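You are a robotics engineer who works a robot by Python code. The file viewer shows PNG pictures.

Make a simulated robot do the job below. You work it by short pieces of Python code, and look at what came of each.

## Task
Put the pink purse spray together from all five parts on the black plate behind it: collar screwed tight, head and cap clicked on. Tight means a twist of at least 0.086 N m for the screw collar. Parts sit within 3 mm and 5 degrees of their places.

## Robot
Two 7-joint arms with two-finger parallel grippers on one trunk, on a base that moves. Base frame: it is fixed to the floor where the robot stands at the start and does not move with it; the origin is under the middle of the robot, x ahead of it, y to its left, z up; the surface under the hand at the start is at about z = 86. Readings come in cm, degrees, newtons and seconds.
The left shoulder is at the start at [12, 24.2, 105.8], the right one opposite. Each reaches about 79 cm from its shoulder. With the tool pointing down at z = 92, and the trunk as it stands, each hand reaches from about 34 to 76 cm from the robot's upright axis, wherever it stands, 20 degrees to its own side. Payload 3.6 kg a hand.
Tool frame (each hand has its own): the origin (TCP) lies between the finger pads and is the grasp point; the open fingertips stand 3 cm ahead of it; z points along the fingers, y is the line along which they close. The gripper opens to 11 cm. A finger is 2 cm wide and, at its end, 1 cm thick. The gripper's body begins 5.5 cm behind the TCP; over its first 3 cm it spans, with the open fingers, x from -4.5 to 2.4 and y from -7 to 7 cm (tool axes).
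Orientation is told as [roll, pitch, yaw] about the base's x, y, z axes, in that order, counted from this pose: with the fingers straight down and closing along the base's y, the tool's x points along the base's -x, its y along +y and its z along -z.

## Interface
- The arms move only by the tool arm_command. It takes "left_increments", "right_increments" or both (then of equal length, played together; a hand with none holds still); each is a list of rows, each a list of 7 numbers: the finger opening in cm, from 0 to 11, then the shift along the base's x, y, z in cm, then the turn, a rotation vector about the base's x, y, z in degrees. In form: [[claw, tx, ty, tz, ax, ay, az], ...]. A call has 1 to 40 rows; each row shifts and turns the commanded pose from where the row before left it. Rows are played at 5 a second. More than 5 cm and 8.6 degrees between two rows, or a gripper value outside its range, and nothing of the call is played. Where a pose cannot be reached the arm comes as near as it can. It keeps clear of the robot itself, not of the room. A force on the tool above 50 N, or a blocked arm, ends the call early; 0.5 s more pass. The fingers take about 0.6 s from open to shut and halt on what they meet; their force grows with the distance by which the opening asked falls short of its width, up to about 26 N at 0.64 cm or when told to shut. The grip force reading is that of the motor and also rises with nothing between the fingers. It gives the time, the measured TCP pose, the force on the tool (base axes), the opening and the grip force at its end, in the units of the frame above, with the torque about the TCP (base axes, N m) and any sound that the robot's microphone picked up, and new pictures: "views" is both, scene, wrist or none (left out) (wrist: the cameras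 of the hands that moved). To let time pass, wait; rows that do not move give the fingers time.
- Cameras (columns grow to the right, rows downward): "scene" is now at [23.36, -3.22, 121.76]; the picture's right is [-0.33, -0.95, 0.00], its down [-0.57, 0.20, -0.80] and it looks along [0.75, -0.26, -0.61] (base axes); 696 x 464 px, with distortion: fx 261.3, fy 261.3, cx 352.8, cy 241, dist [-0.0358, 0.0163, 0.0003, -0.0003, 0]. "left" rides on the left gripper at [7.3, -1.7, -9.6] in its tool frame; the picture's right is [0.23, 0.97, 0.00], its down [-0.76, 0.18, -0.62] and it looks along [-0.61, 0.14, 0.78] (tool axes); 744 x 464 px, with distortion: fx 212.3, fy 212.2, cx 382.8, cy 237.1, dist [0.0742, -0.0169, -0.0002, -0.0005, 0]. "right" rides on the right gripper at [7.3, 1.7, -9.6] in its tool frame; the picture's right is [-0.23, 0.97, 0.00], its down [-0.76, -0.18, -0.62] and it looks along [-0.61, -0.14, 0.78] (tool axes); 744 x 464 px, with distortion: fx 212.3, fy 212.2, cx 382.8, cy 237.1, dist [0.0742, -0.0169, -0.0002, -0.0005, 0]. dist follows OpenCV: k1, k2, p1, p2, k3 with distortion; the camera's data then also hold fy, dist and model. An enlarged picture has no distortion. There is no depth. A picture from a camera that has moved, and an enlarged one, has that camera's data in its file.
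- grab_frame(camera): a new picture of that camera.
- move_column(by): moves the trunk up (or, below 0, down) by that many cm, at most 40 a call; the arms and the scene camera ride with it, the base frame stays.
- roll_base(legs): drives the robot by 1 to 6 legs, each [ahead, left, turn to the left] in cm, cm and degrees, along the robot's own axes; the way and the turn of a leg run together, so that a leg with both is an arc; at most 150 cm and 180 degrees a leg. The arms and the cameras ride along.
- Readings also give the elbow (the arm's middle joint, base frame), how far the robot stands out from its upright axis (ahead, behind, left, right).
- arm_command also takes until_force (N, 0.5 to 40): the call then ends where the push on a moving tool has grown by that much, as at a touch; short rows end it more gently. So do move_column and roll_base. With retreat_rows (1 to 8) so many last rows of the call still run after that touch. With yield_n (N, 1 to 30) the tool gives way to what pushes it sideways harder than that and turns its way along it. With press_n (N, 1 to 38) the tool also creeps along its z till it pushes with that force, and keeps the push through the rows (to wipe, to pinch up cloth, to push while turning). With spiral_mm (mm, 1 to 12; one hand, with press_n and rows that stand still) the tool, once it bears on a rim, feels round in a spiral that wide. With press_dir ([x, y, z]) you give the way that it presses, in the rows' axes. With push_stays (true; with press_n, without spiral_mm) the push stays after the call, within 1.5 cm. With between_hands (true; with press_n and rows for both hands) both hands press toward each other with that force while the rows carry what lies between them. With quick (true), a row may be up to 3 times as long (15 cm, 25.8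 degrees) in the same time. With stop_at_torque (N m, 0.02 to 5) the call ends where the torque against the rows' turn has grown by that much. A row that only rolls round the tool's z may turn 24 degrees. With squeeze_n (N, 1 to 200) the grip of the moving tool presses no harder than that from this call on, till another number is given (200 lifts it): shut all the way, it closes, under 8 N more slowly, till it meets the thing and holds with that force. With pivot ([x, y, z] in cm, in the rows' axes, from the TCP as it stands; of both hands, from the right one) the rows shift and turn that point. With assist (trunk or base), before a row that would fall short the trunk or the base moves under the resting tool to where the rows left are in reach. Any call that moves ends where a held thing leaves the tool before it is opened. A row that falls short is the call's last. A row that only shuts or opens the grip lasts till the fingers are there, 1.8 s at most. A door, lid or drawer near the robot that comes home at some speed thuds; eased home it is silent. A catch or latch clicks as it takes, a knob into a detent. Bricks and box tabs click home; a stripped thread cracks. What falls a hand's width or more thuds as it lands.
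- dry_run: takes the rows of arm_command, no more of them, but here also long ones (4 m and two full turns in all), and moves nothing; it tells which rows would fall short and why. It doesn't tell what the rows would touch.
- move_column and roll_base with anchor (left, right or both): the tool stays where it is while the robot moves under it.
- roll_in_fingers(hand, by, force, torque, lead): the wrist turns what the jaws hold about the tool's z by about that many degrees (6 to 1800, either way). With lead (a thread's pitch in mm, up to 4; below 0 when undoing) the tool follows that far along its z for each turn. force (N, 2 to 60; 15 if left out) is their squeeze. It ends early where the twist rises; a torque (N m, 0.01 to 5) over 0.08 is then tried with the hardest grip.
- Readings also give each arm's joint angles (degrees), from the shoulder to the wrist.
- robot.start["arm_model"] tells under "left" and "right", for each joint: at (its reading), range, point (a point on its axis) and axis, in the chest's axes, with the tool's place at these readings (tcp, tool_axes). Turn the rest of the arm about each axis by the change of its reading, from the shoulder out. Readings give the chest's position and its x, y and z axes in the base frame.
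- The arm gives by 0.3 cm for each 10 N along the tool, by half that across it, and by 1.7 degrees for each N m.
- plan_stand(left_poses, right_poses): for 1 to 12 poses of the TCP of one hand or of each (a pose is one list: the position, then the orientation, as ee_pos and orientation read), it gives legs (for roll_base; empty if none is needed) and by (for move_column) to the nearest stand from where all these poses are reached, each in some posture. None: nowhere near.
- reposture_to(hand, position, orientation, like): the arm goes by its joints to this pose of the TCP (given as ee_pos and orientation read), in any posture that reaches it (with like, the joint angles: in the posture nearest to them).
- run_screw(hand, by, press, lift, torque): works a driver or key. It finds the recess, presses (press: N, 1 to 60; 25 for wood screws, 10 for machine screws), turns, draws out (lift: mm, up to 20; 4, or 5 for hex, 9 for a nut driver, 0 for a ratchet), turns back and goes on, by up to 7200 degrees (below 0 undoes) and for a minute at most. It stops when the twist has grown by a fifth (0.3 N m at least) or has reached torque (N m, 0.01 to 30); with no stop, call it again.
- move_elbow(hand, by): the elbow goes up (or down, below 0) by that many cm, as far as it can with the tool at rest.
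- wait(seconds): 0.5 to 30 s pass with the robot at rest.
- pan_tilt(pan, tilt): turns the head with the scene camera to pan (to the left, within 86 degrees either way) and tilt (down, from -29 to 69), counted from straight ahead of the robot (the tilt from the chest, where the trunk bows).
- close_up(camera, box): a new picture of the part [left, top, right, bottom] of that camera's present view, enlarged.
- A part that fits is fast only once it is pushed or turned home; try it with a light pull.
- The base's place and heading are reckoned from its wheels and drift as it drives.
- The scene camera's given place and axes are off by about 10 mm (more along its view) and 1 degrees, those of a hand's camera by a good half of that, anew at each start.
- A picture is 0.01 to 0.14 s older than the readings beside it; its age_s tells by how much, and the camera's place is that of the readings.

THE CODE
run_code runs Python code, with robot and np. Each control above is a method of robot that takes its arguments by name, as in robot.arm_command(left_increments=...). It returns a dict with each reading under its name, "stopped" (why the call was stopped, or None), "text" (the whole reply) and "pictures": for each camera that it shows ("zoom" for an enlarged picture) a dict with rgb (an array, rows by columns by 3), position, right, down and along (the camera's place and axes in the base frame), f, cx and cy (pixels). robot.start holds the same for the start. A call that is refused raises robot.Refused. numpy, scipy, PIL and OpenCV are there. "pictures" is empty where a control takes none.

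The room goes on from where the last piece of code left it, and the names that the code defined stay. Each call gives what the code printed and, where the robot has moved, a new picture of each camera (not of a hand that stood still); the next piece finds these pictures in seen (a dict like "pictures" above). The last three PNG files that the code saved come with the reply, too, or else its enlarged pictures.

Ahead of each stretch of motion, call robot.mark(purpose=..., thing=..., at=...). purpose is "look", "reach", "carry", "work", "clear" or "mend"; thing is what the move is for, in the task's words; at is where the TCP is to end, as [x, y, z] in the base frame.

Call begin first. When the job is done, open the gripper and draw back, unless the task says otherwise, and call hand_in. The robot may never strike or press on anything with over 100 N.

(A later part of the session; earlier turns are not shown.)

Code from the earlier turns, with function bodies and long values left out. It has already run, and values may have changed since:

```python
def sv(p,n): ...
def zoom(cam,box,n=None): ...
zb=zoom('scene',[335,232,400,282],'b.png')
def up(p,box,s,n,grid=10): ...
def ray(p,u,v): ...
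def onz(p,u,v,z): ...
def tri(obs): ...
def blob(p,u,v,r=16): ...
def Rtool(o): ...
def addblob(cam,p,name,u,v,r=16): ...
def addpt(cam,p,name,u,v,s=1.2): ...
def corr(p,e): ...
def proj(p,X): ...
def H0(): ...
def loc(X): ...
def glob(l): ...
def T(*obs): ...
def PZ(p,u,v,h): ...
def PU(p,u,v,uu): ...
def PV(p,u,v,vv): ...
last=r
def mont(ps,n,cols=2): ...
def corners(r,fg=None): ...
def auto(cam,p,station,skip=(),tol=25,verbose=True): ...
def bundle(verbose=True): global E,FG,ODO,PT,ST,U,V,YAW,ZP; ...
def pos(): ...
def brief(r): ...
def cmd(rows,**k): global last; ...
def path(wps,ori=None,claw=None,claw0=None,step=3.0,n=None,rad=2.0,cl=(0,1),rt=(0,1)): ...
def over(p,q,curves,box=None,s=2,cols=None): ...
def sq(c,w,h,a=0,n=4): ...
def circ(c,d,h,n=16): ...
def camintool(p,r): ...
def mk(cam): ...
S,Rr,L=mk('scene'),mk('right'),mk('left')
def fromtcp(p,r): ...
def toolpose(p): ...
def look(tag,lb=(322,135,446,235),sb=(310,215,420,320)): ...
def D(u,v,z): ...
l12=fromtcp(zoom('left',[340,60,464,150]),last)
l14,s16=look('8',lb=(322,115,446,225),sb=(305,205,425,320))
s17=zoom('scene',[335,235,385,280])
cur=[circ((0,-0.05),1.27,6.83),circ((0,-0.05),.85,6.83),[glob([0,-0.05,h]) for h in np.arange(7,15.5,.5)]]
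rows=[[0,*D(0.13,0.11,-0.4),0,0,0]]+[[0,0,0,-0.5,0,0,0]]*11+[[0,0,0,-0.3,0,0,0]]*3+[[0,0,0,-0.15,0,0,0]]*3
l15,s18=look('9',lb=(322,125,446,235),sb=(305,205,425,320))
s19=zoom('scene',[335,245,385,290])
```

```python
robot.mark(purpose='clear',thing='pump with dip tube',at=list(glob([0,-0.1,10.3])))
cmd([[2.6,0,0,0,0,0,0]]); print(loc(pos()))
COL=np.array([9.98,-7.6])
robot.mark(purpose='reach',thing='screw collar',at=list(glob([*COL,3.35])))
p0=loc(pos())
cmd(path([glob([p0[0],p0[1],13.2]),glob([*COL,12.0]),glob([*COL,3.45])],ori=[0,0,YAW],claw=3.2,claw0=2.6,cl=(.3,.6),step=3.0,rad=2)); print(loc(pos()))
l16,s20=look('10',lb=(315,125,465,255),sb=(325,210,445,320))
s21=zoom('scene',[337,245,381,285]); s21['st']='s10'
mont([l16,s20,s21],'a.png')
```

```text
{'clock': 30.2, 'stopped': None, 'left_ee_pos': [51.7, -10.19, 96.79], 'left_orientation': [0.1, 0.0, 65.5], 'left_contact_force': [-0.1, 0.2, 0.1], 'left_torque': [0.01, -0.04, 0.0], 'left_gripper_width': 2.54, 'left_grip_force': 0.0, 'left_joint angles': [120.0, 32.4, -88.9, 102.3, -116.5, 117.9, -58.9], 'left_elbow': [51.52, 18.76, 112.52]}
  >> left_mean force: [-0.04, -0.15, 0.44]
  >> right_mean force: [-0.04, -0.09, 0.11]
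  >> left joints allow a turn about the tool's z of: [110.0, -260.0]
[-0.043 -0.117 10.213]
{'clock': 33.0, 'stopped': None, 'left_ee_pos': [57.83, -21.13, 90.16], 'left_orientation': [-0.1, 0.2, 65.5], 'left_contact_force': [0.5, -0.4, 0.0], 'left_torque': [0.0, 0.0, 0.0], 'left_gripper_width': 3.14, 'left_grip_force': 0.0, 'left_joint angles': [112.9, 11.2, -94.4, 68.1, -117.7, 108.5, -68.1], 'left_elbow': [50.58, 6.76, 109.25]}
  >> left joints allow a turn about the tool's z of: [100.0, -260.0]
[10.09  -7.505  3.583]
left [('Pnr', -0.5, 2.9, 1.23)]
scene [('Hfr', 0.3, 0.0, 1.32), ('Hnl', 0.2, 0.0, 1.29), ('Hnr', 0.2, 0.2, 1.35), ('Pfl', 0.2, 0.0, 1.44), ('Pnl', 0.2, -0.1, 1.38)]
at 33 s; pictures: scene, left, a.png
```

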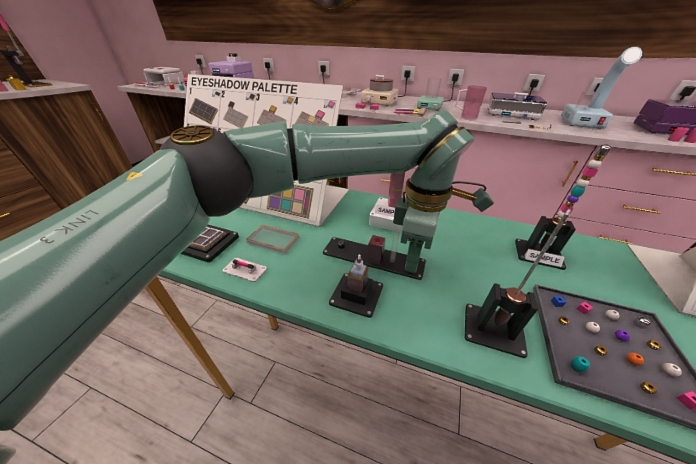

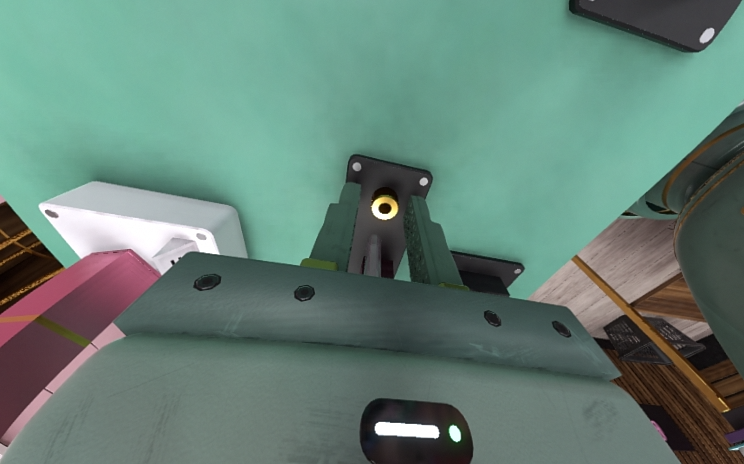

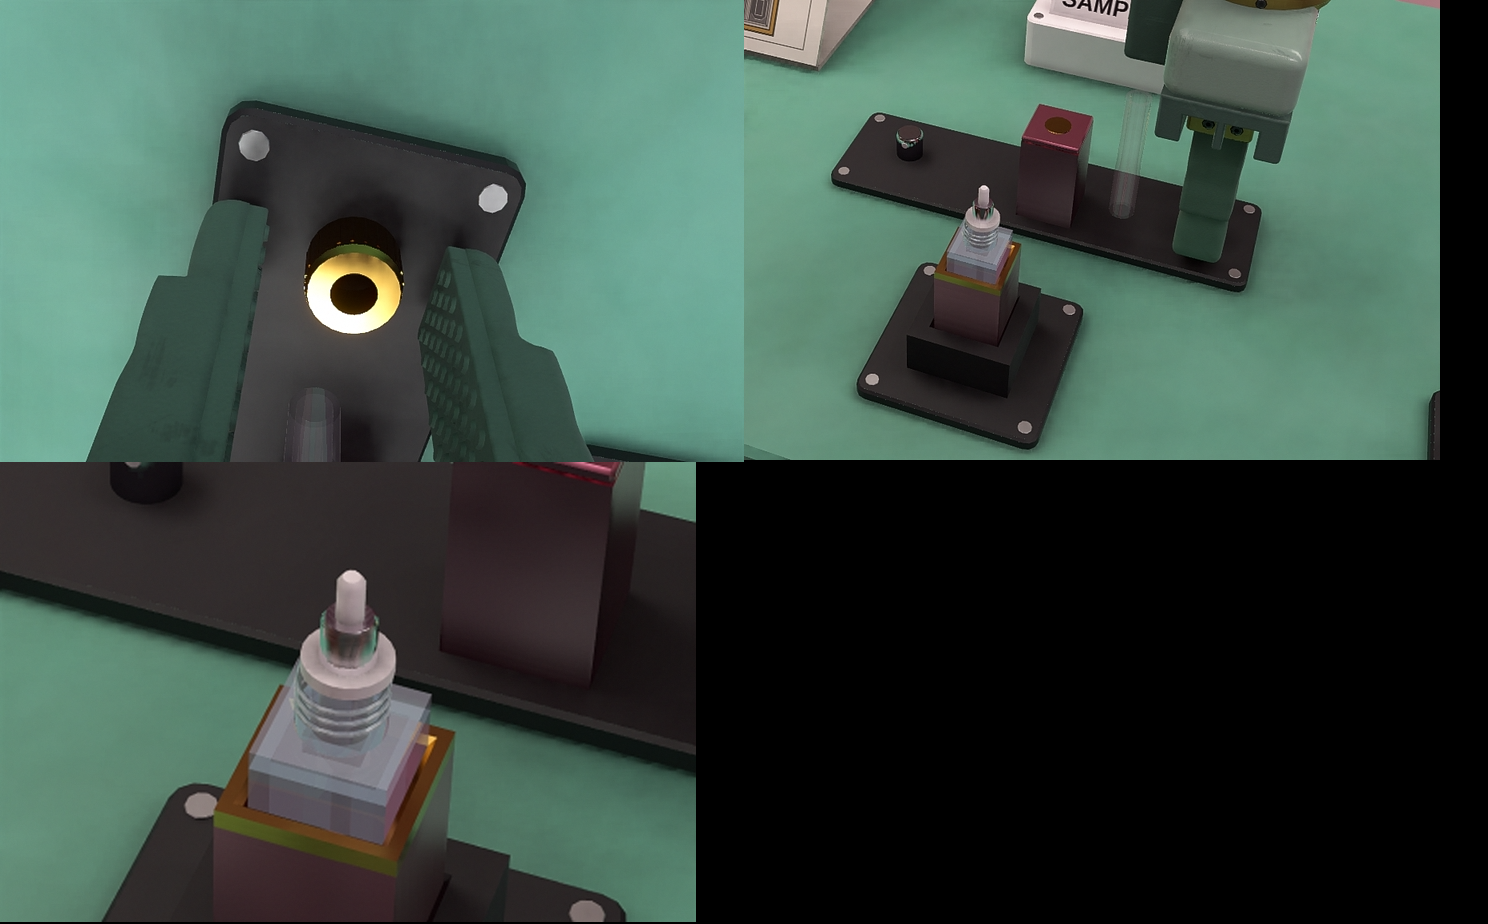

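```python
addpt('left',l16,'Pfr',254,145.5,1.0)
bundle()
t=loc(toolpose(l16)[0]); c=PZ(L(l16),354,293.5,1.3)
print('tool',t,loc(pos()),'collar',c,c-t)
print(T((L(l16),354,293.5),(L(l12),332,313.5),(S(zb),485,325)))
print('pump tip',PU(S(s21),351.5,111,0.0),'flange',PU(S(s21),348,194,0))
```

```text
cost 36.6 493 E {'scene': array([-0.275, -0.379,  0.489,  0.969,  0.617, -0.945]), 'right': array([-0.583,  0.505, -0.269,  0.185, -0.296,  0.32 ]), 'left': array([ 0.009,  0.236,  0.187, -0.171, -0.172,  0.333])} FG [0.979 3.042 0.066] ZP 86.581 0.102 odo [ 0.02   0.006 -0.256] H0 [ 51.782 -10.1    86.581] [0.019 0.022 0.102] yaw 65.39 len 18.788
tool [10.095 -7.546  3.564] [10.093 -7.509  3.579] collar [ 9.991 -7.616  1.301] [-0.104 -0.069 -2.263]
(array([ 9.989, -7.6  ,  1.272]), [0.0, 0.0, 0.0])
pump tip [ 0.    -0.128  8.63 ] flange [ 0.    -0.134  7.155]
at 33 s; pictures: none, as the robot has not moved
```

```python
cmd([[2.5,*D(-0.10,-0.07,-0.15),0,0,0],[0,0,0,0,0,0,0]],squeeze_n=20); print(loc(pos()))
l17=fromtcp(zoom('left',[315,125,465,255]),last); gc=loc(pos())
if 1.5<last['left_gripper_width']<1.95:
    robot.mark(purpose='carry',thing='screw collar onto the vial neck',at=list(glob([0,-0.08,9.7])))
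    p0=loc(pos())
    rows=path([glob([p0[0],p0[1],13.5]),glob([0.02,-0.08,14.2]),glob([0.02,-0.08,12.1])],ori=[0,0,YAW+90],claw=0,rad=2.5,rt=(0.15,0.98),n=20)
    print(np.abs(np.array(rows)).max(0),robot.dry_run(left_increments=rows)['text'])
    cmd(rows); print(loc(pos()))
l18,s22=look('11',lb=(315,115,465,245),sb=(305,205,425,320))
s23=zoom('scene',[337,242,381,282]); s23['st']='s11'
mont([l17,l18,s22,s23],'a.png')
```

```text
{'clock': 34.0, 'stopped': None, 'left_ee_pos': [57.71, -21.25, 89.98], 'left_orientation': [-0.1, 0.2, 65.5], 'left_contact_force': [1.1, -1.1, 3.4], 'left_torque': [0.0, -0.02, 0.0], 'left_gripper_width': 1.74, 'left_grip_force': 17.8, 'left_joint angles': [112.7, 11.2, -94.4, 68.3, -117.7, 108.4, -67.8], 'left_elbow': [50.62, 6.65, 109.1]}
  >> left joints allow a turn about the tool's z of: [100.0, -260.0]
[10.033 -7.668  3.399]
[0.    0.822 1.531 1.633 0.015 0.016 8.095] every row is in reach
{'clock': 38.5, 'stopped': None, 'left_ee_pos': [51.78, -9.99, 98.59], 'left_orientation': [-0.1, 0.0, 155.1], 'left_contact_force': [-0.7, -0.3, -0.5], 'left_torque': [0.02, -0.01, 0.01], 'left_gripper_width': 1.74, 'left_grip_force': 17.9, 'left_joint angles': [114.5, 31.4, -78.5, 101.3, -127.6, 131.1, 23.9], 'left_elbow': [51.97, 17.75, 110.24]}
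  >> left joints allow a turn about the tool's z of: [200.0, -170.0]
[-0.047  0.099 12.009]
left [('Hfr', -2.7, -0.6, 1.21), ('Hnl', -1.7, -1.3, 1.22), ('Hnr', -2.3, -1.2, 1.2)]
scene [('Hfr', -0.1, -0.1, 1.35), ('Hnl', 0.0, -0.1, 1.25), ('Hnr', -0.0, -0.1, 1.33), ('Pfl', 0.1, -0.1, 1.44), ('Pfr', -0.1, -0.1, 1.43), ('Pnl', -0.1, -0.1, 1.33), ('Pnr', 0.0, -0.1, 1.39)]
at 38 s; pictures: scene, left, a.png
```

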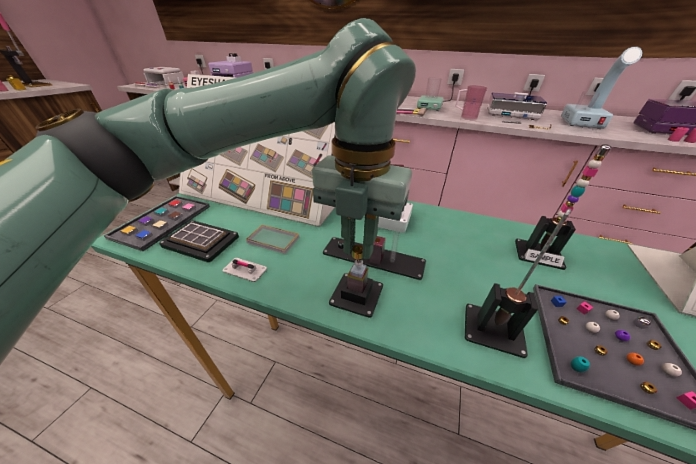

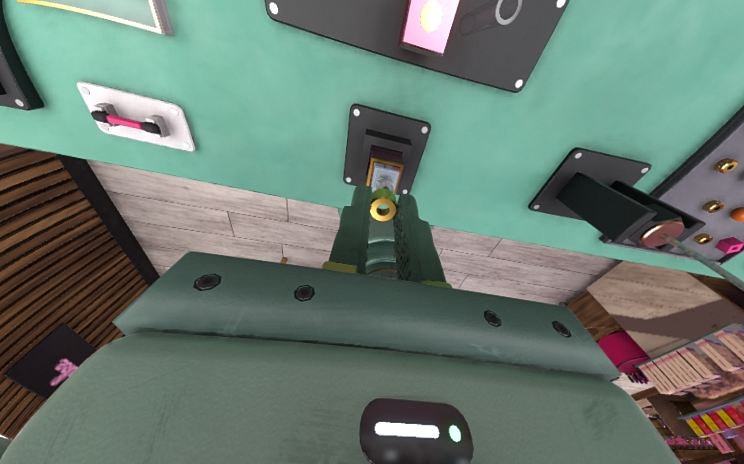

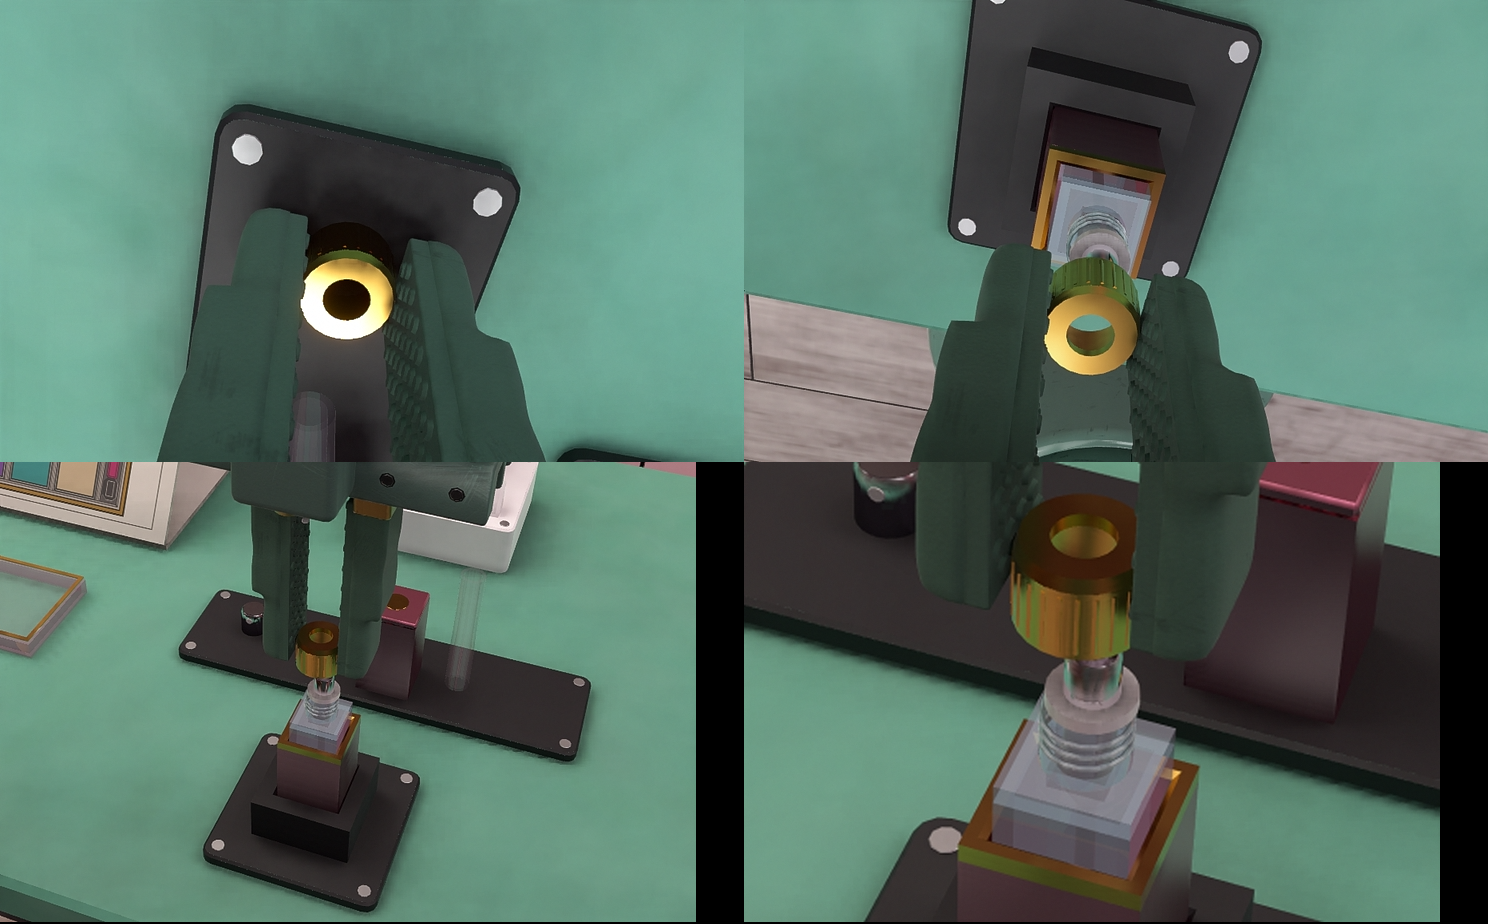

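```python
l19=fromtcp(zoom('left',[255,0,560,200]),last); auto('left',l19,'l11')
bundle()
t=loc(toolpose(l18)[0]); print('tool',t,loc(pos()))
print('collar',T((L(l18),346.5,334.5),(S(s23),340,75)))
cur=[circ((0.02,-0.1),1.27,7.08),sq((0.02,-0.05),1.95,5.85),sq((0,-0.04),2.6,5.0)]
mont([over(l18,L(l18),cur,box=(270,130,450,310),s=4),over(s23,S(s23),cur,box=(200,180,470,440),s=3)],'a.png')
```

```text
left [('Hfl', -1.3, -0.6, 1.21), ('Hfr', -1.9, -0.4, 1.19), ('Hnl', -1.2, -0.9, 1.22), ('Hnr', -1.6, -0.8, 1.22), ('Pnl', -0.1, 0.4, 1.19), ('Pnr', -2.8, 0.1, 1.2)]
cost 41.3 537 E {'scene': array([-0.282, -0.38 ,  0.493,  0.945,  0.617, -0.944]), 'right': array([-0.582,  0.509, -0.261,  0.207, -0.296,  0.309]), 'left': array([ 0.009,  0.248,  0.201, -0.124, -0.156,  0.331])} FG [0.978 3.043 0.063] ZP 86.557 0.101 odo [ 0.018 -0.004 -0.247] H0 [ 51.779 -10.091  86.556] [0.017 0.019 0.101] yaw 65.4 len 18.789
tool [-0.035  0.057 12.096] [-0.041  0.092 12.034]
collar (array([-0.102,  0.046,  9.857]), [0.01, 0.01])
at 38 s; pictures: a.png
```

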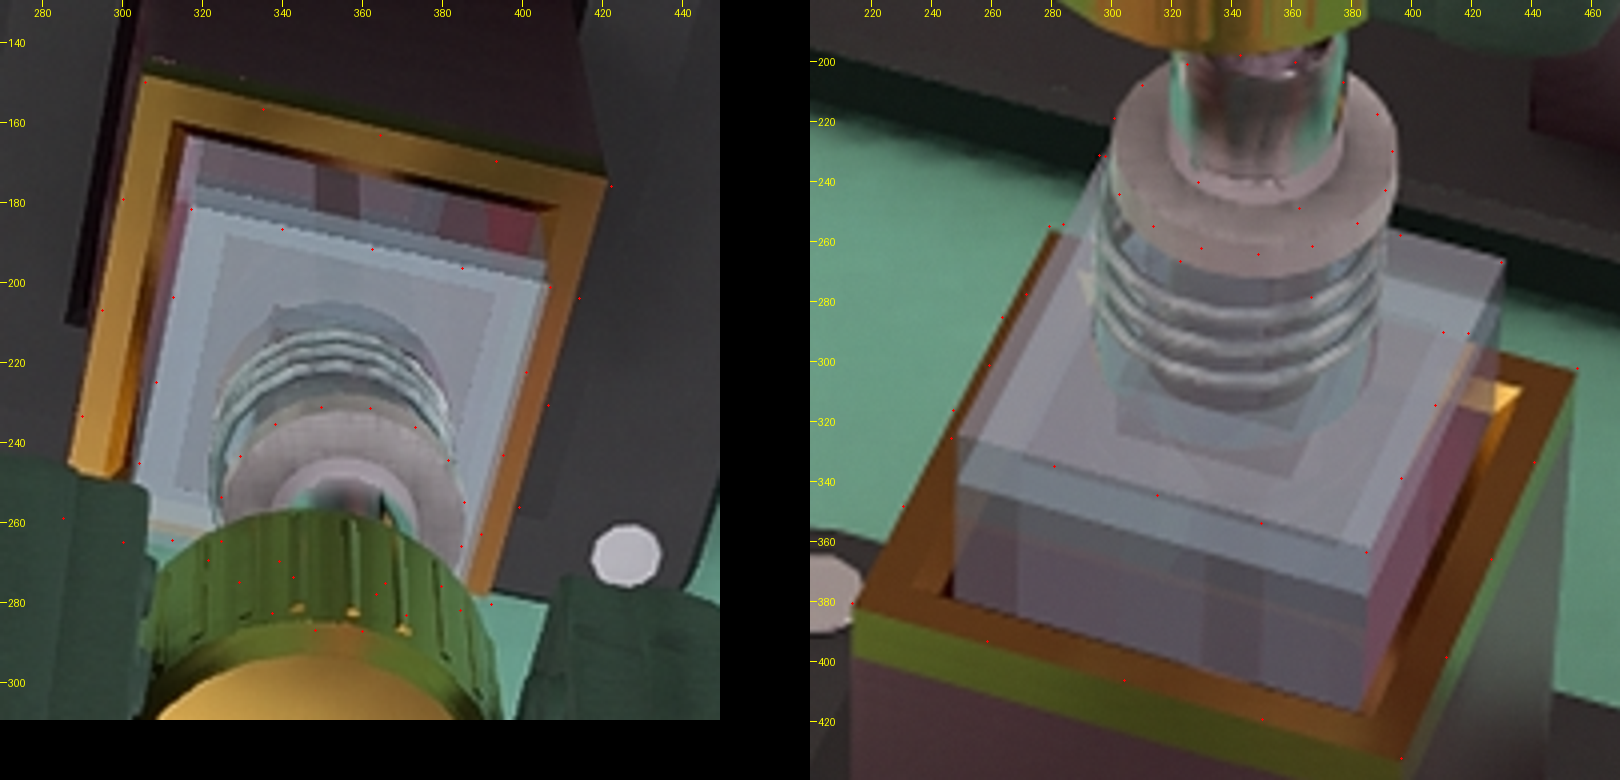

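```python
cmd([[0,*D(0.10,-0.09,-0.35),0,0,0],[0,*D(0.03,-0.03,-0.5),0,0,0],[0,0,0,-0.35,0,0,0]]); print(loc(pos()))
l20,s24=look('12',lb=(315,115,465,245),sb=(305,205,425,320))
s25=zoom('scene',[337,242,381,282]); s25['st']='s12'
bundle(False); print('tool',loc(toolpose(l20)[0]))
cur=[circ((0.03,-0.07),0.84,8.65),circ((0.03,-0.07),1.75,7.37)]
mont([over(l20,L(l20),cur,box=(260,200,440,380),s=4),over(s25,S(s25),cur,box=(220,70,460,340),s=3)],'a.png')
```

```text
{'clock': 39.4, 'stopped': None, 'left_ee_pos': [51.77, -10.31, 97.49], 'left_orientation': [-0.1, 0.0, 155.1], 'left_contact_force': [0.9, -0.4, 0.5], 'left_torque': [0.02, -0.02, -0.01], 'left_gripper_width': 1.74, 'left_grip_force': 17.6, 'left_joint angles': [112.9, 31.3, -78.7, 101.8, -128.2, 129.8, 25.0], 'left_elbow': [52.0, 17.7, 109.55]}
  >> left joints allow a turn about the tool's z of: [200.0, -170.0]
[ 0.083 -0.203 10.934]
left [('Hfr', 2.0, -0.5, 1.23), ('Hnl', 0.9, 0.4, 1.24)]
scene [('Hfr', 0.0, -0.1, 1.35), ('Hnl', 0.1, -0.2, 1.24), ('Hnr', 0.1, -0.0, 1.34), ('Pfl', 0.0, 0.0, 1.57), ('Pfr', 0.0, 0.0, 1.41), ('Pnl', -0.0, -0.1, 1.33), ('Pnr', 0.1, -0.1, 1.39)]
tool [ 0.066 -0.178 10.908]
at 39 s; pictures: scene, left, a.png
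```

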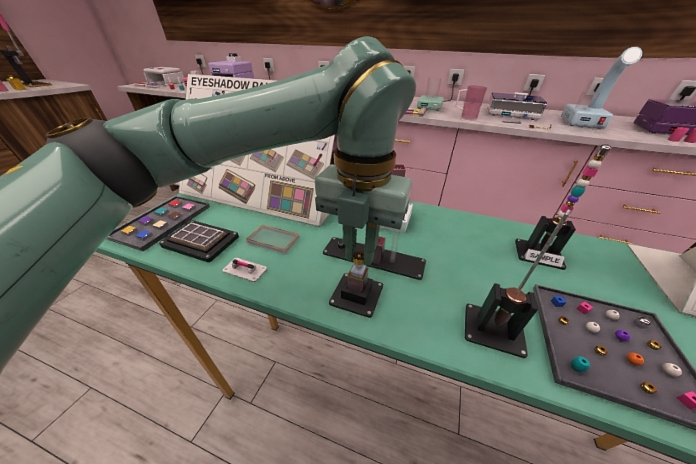

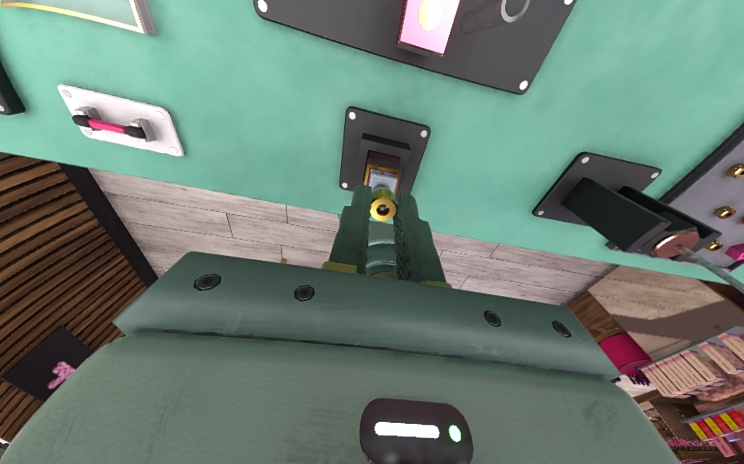

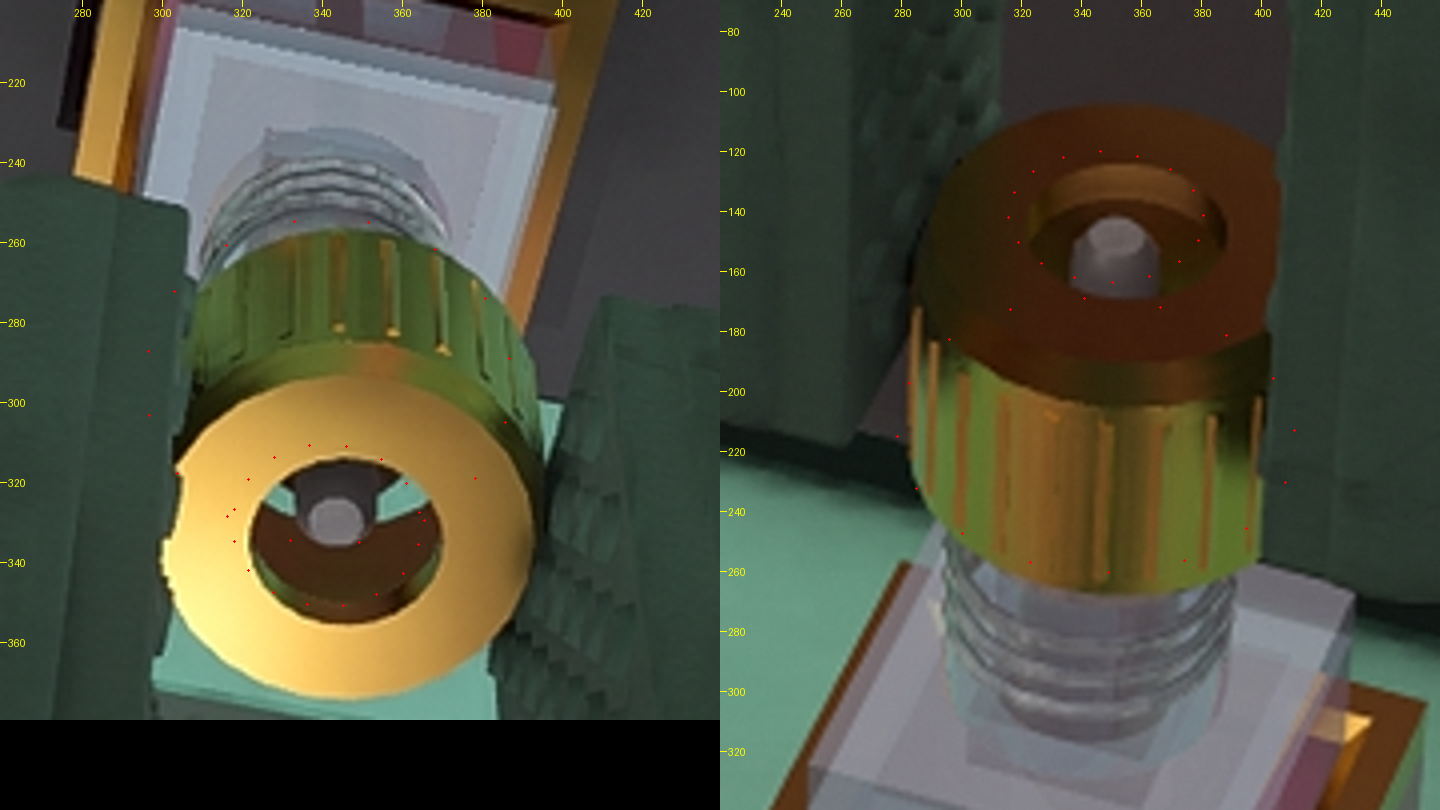

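```python
print(T((L(l20),346,334.8),(S(s25),355.5,146.5)),T((L(l20),343.3,330),(S(s25),351.5,148.5)))
cmd([[0,*D(0.04,0.08,-0.2),0,0,0]]+[[0,0,0,-0.15,0,0,0]]*10,until_force=4); print(loc(pos()))
l21,s26=look('13',lb=(315,115,465,245),sb=(305,205,425,320))
s27=zoom('scene',[337,242,381,282]); s27['st']='s13'
bundle(False); print('tool',loc(toolpose(l21)[0]))
mont([over(l21,L(l21),[],box=(260,200,440,380),s=4),over(s27,S(s27),[],box=(220,110,460,380),s=3)],'a.png')
```

```text
(array([-0.023, -0.179,  8.647]), [0.01, 0.01]) (array([ 0.013, -0.118,  8.562]), [0.01, 0.01])
{'clock': 40.8, 'stopped': "stopped in row 5 (left hand): the force on the tool changed by as much as was asked; the commanded pose now lies on the row's line, as far along as the tool got", 'left_ee_pos': [51.85, -10.15, 97.25], 'left_orientation': [-0.2, 0.0, 155.1], 'left_contact_force': [-0.7, -0.1, 0.2], 'left_torque': [-0.03, 0.01, 0.0], 'left_gripper_width': 1.74, 'left_grip_force': 17.6, 'left_joint angles': [112.6, 31.6, -78.8, 101.9, -128.3, 129.5, 24.9], 'left_elbow': [51.98, 18.13, 109.53]}
  >> left joints allow a turn about the tool's z of: [200.0, -170.0]
  >> stopped in row 5 (left hand): the force on the tool changed by as much as was asked; the commanded pose now lies on the row's line, as far along as the tool got
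[ 0.085 -0.021 10.688]
left [('Hfr', -0.9, 2.4, 1.21), ('Hnl', -0.7, 2.3, 1.23)]
scene [('Hfr', -0.2, 0.0, 1.39), ('Hnl', -0.1, -0.1, 1.24), ('Hnr', -0.1, 0.0, 1.31), ('Pfl', -0.1, 0.2, 1.62), ('Pfr', -0.2, 0.1, 1.41), ('Pnl', -0.1, 0.1, 1.33), ('Pnr', -0.1, 0.0, 1.39)]
tool [ 0.123 -0.024 10.66 ]
at 41 s; pictures: scene, a.png
```

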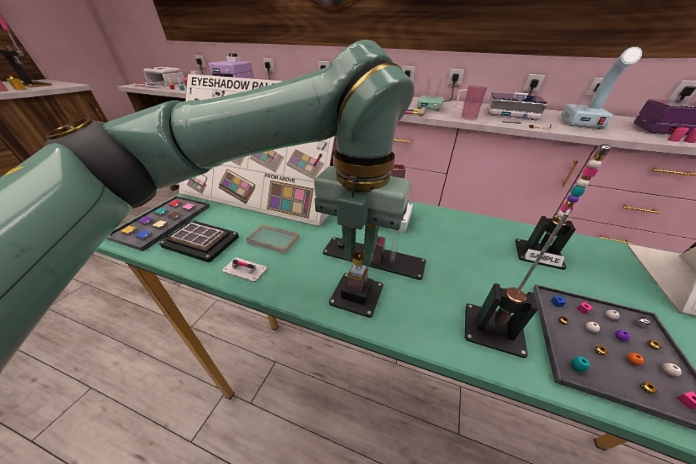

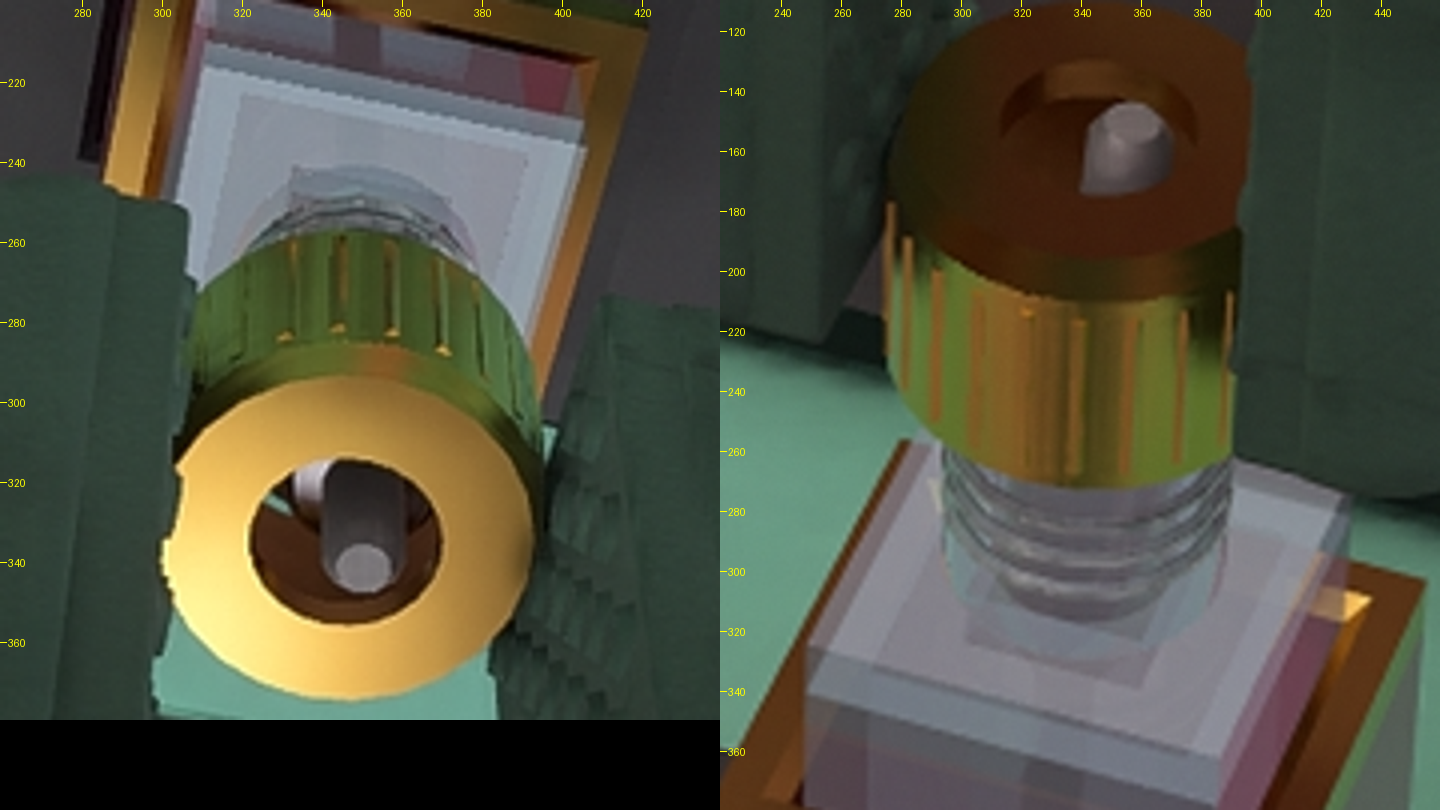

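```python
print(T((L(l21),346,334.8),(S(s27),345.5,151.5)),T((L(l21),350,341.3),(S(s27),356,150)))
cmd([[0,*D(-0.03,-0.07,0),0,0,0],[0,0,0,-0.05,0,0,0]]+[[0,0,0,-0.13,0,0,0]]*10,until_force=5); print(loc(pos()))
l22,s28=look('14',lb=(315,115,465,245),sb=(305,205,425,320))
s29=zoom('scene',[337,242,381,282]); s29['st']='s14'
bundle(False); print('tool',loc(toolpose(l22)[0]))
mont([over(l22,L(l22),[],box=(260,210,440,390),s=4),over(s29,S(s29),[],box=(220,110,460,380),s=3)],'a.png')
```

```text
(array([ 0.057, -0.021,  8.43 ]), [0.01, 0.01]) (array([ 0.014, -0.139,  8.536]), [0.04, 0.04])
{'clock': 42.5, 'stopped': "stopped in row 6 (left hand): the force on the tool changed by as much as was asked; the commanded pose now lies on the row's line, as far along as the tool got", 'left_ee_pos': [51.82, -10.2, 97.15], 'left_orientation': [-0.1, 0.0, 155.1], 'left_contact_force': [0.0, 0.7, -0.3], 'left_torque': [0.06, 0.01, -0.03], 'left_gripper_width': 1.74, 'left_grip_force': 17.3, 'left_joint angles': [112.6, 31.4, -78.9, 101.9, -128.3, 129.4, 25.1], 'left_elbow': [52.07, 17.79, 109.32]}
  >> left joints allow a turn about the tool's z of: [200.0, -170.0]
  >> stopped in row 6 (left hand): the force on the tool changed by as much as was asked; the commanded pose now lies on the row's line, as far along as the tool got
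[ 0.083 -0.076 10.581]
left [('Hfr', -2.2, -0.1, 1.21), ('Hnl', -2.0, -0.2, 1.24)]
scene [('Hfr', -0.1, 0.0, 1.39), ('Hnl', 0.0, -0.0, 1.23), ('Hnr', 0.0, -0.0, 1.29), ('Pfl', -0.0, 0.1, 1.54), ('Pfr', 0.0, 0.0, 1.43), ('Pnl', -0.1, -0.0, 1.33), ('Pnr', 0.1, -0.0, 1.36)]
tool [ 0.092 -0.115 10.587]
at 42 s; pictures: scene, a.png
```

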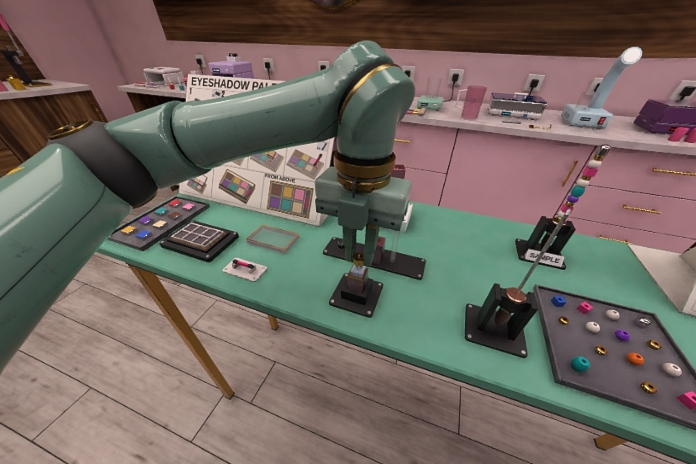

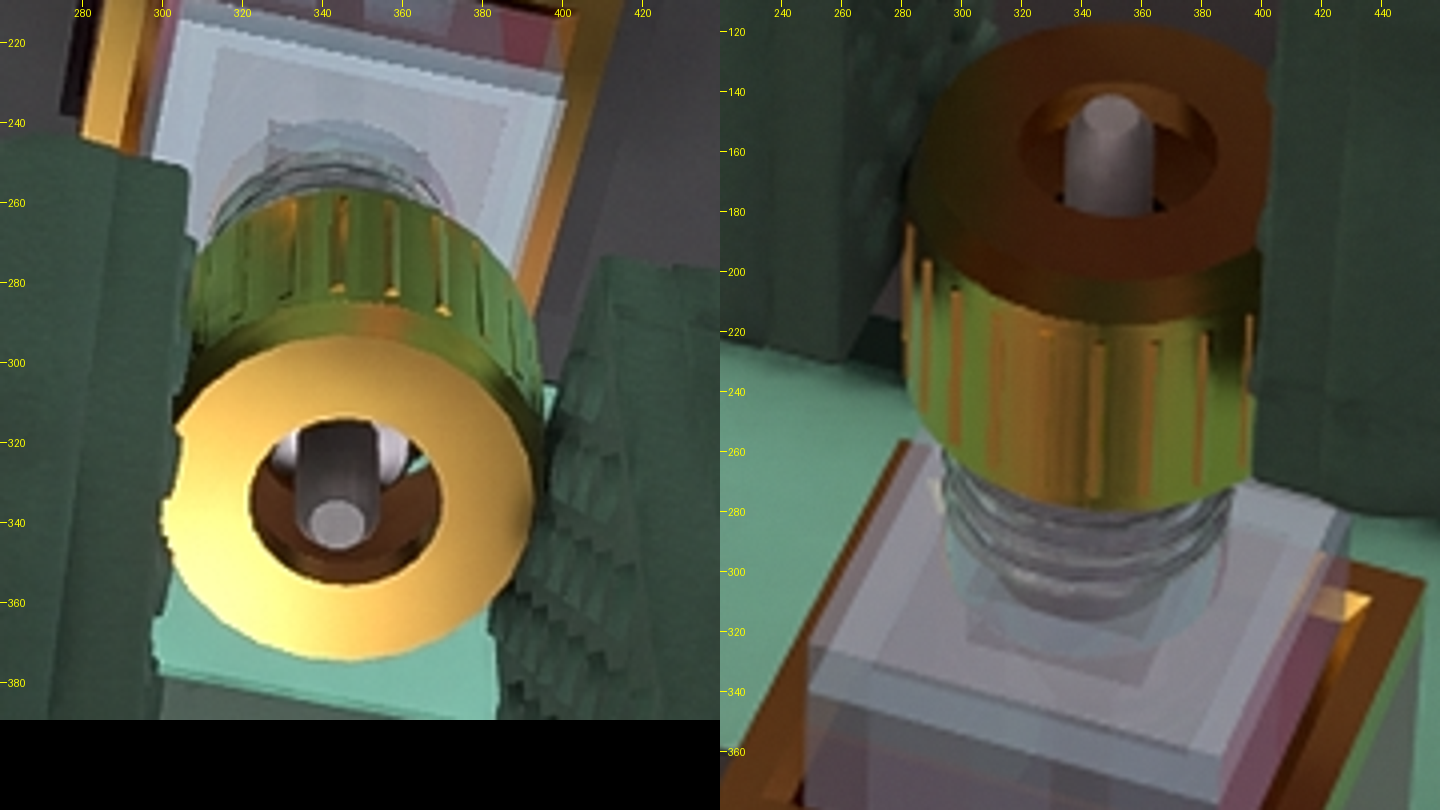

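```python
print('collar',T((L(l22),346,334.5),(S(s29),352,159)),'tip',T((L(l22),343.7,340.5),(S(s29),350,148)))
print('vial',T((L(l22),401,234.5),(S(s29),429,279)),PZ(L(l22),304,214.5,5.87),PZ(S(s29),385,361,5.87),PZ(S(s29),249,324,5.87))
s30=zoom('scene',[345,250,373,274]); s30['st']='s14'
cur=[circ((0.03,-0.05),1.3,6.9,32),circ((0.03,-0.05),1.3,7.12,32)]
over(s30,S(s30),cur,box=(180,20,520,440),s=2).save('a.png')
```

```text
collar (array([ 0.03 , -0.119,  8.357]), [0.01, 0.01]) tip (array([ 0.017, -0.084,  8.55 ]), [0.01, 0.01])
vial (array([ 0.937, -1.035,  5.671]), [0.0, 0.0]) [1.013 0.945 5.87 ] [-0.935 -1.013  5.87 ] [-0.944  0.9    5.87 ]
at 42 s; pictures: a.png
```

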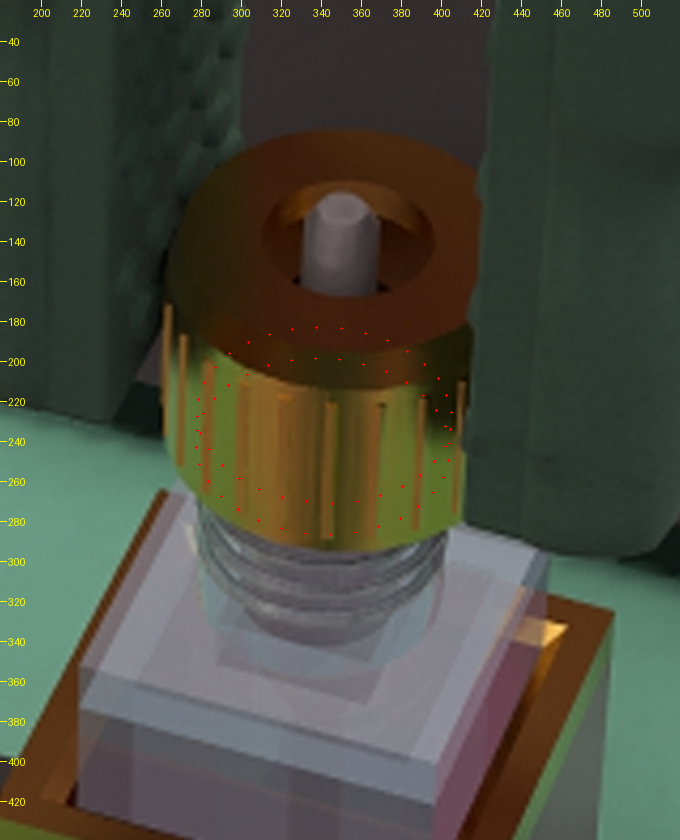

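```python
robot.mark(purpose='work',thing='seat the screw collar on the neck',at=list(glob([0.08,-0.06,9.8])))
cmd([[0,0,0,0,0,0,0]]*3,press_n=7,spiral_mm=1.5); print(loc(pos()))
def chk(tag,lbox=(260,210,440,390),sbox=(220,110,460,380)):
    global la,sa
    la,_=look(tag,lb=(315,115,465,245),sb=(305,205,425,320))
    sa=zoom('scene',[337,242,381,282]); sa['st']='s'+tag
    bundle(False); print('tool',loc(toolpose(la)[0]))
    mont([over(la,L(la),[],box=lbox,s=4),over(sa,S(sa),[],box=sbox,s=3)],'a.png')
chk('15')
```

```text
{'clock': 59.7, 'stopped': None, 'left_ee_pos': [51.94, -10.15, 96.44], 'left_orientation': [0.1, 0.0, 155.8], 'left_contact_force': [0.2, -0.4, 6.0], 'left_torque': [-0.06, 0.05, 0.0], 'left_gripper_width': 1.74, 'left_grip_force': 17.6, 'left_joint angles': [112.5, 32.0, -80.0, 102.5, -127.0, 127.2, 27.2], 'left_elbow': [52.07, 18.14, 109.4]}
  >> left_mean force: [0.66, 0.84, 6.67]
  >> right_mean force: [-0.04, -0.06, -0.05]
  >> left joints allow a turn about the tool's z of: [200.0, -170.0]
  >> the left tool went since the first touch: [0.04, 0.07, -0.2]
[0.175 0.015 9.876]
left [('Hfl', 0.9, -5.7, 1.18), ('Hfr', 0.9, -4.9, 1.23), ('Hnl', 0.2, -4.7, 1.27)]
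scene [('Hfr', -0.0, 0.1, 1.38), ('Hnl', 0.1, -0.1, 1.26), ('Hnr', 0.0, 0.0, 1.28), ('Pfl', -0.0, 0.1, 1.55), ('Pfr', -0.0, 0.1, 1.47), ('Pnl', -0.0, 0.0, 1.33), ('Pnr', 0.1, 0.0, 1.37)]
tool [0.097 0.003 9.929]
at 60 s; pictures: scene, left, a.png
```

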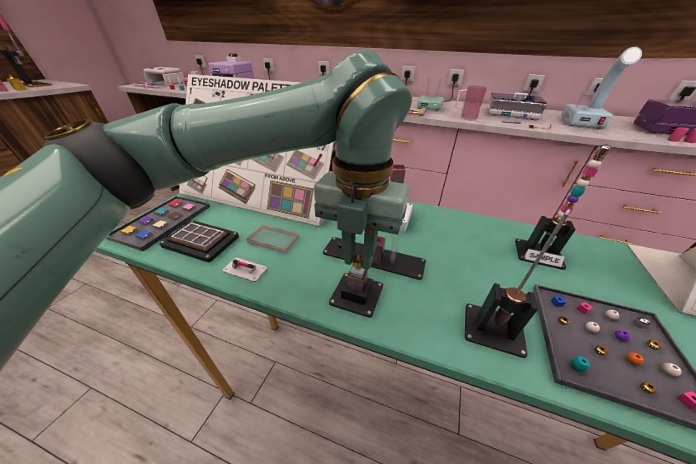

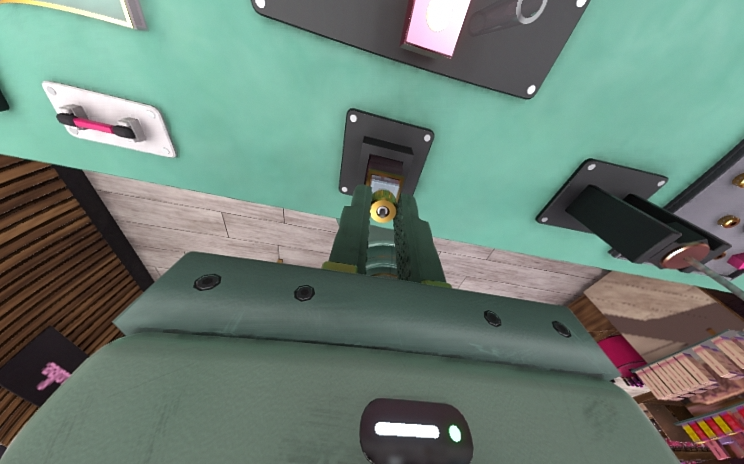

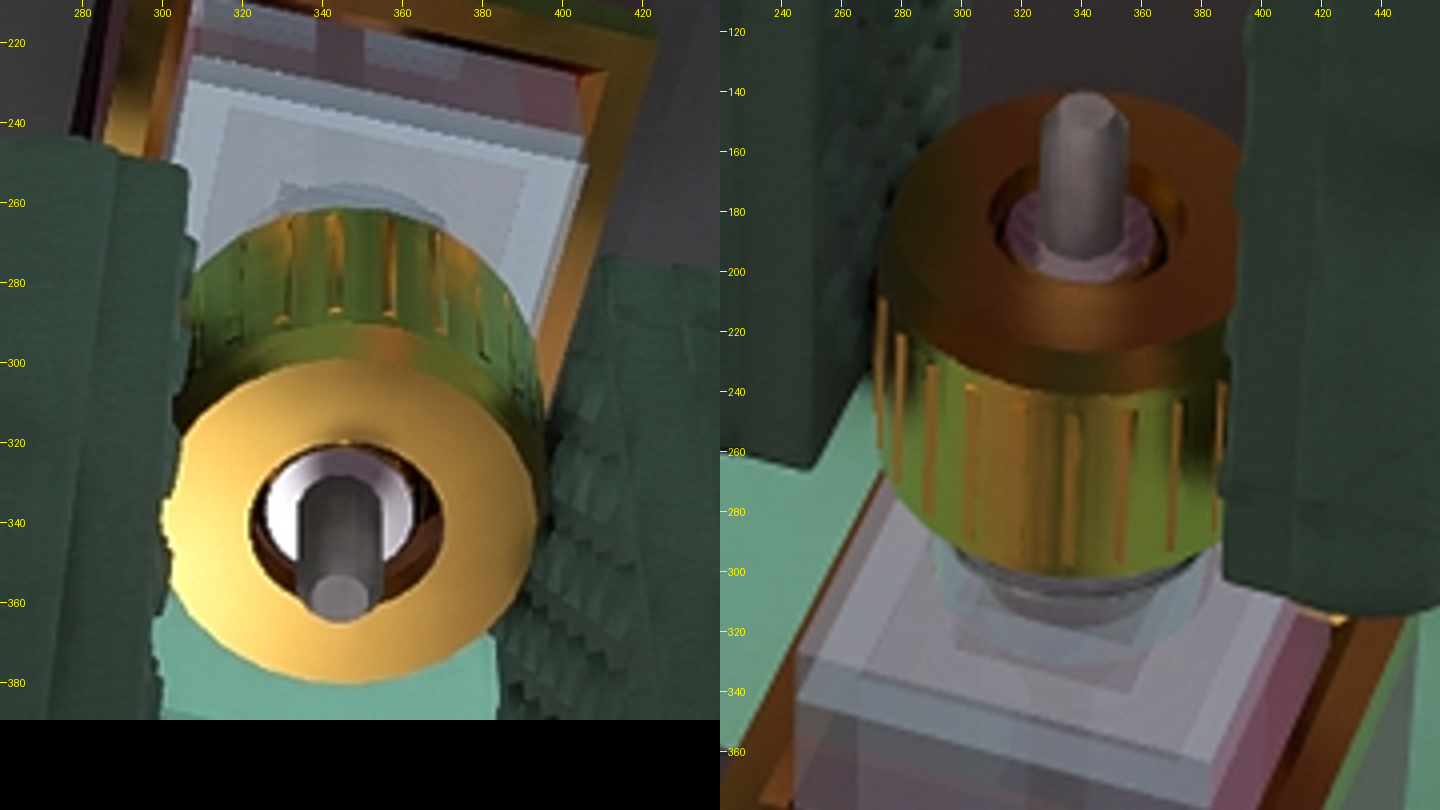

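```python
print('collar',T((L(la),346,340),(S(sa),341.5,181.5)),'tip',T((L(la),344.7,359),(S(sa),341,146.5)))
robot.mark(purpose='work',thing='screw the collar tight',at=list(glob([0.08,0,9.4])))
rows=[[0,0,0,0,0,0,-a] for a in [6,12,18,18,18,18,18,18,18,18,12,6]]
cmd(rows,press_n=3,stop_at_torque=0.1); print(loc(pos()))
chk('16')
```

```text
collar (array([0.04 , 0.005, 7.907]), [0.0, 0.0]) tip (array([0.037, 0.031, 8.518]), [0.0, 0.0])
{'clock': 62.6, 'stopped': None, 'left_ee_pos': [51.78, -10.17, 96.45], 'left_orientation': [0.0, 0.2, -24.9], 'left_contact_force': [-0.7, 1.2, 2.6], 'left_torque': [0.06, 0.05, -0.01], 'left_gripper_width': 1.74, 'left_grip_force': 17.8, 'left_joint angles': [127.6, 31.9, -99.5, 102.4, -105.9, 107.1, -145.6], 'left_elbow': [50.59, 18.5, 115.54]}
  >> left joints allow a turn about the tool's z of: [20.0, -350.0]
[ 0.03  -0.076  9.898]
left [('Hfr', -1.5, 0.9, 1.25), ('Hnl', -1.2, 0.8, 1.21)]
scene [('Hfr', 0.0, -0.0, 1.34), ('Hnl', 0.1, -0.0, 1.3), ('Hnr', 0.1, -0.1, 1.27), ('Pfl', -0.1, -0.0, 1.39), ('Pfr', 0.1, 0.0, 1.4), ('Pnl', 0.0, -0.0, 1.36), ('Pnr', 0.1, -0.0, 1.34)]
tool [ 0.017 -0.053  9.877]
at 63 s; pictures: scene, left, a.png
```

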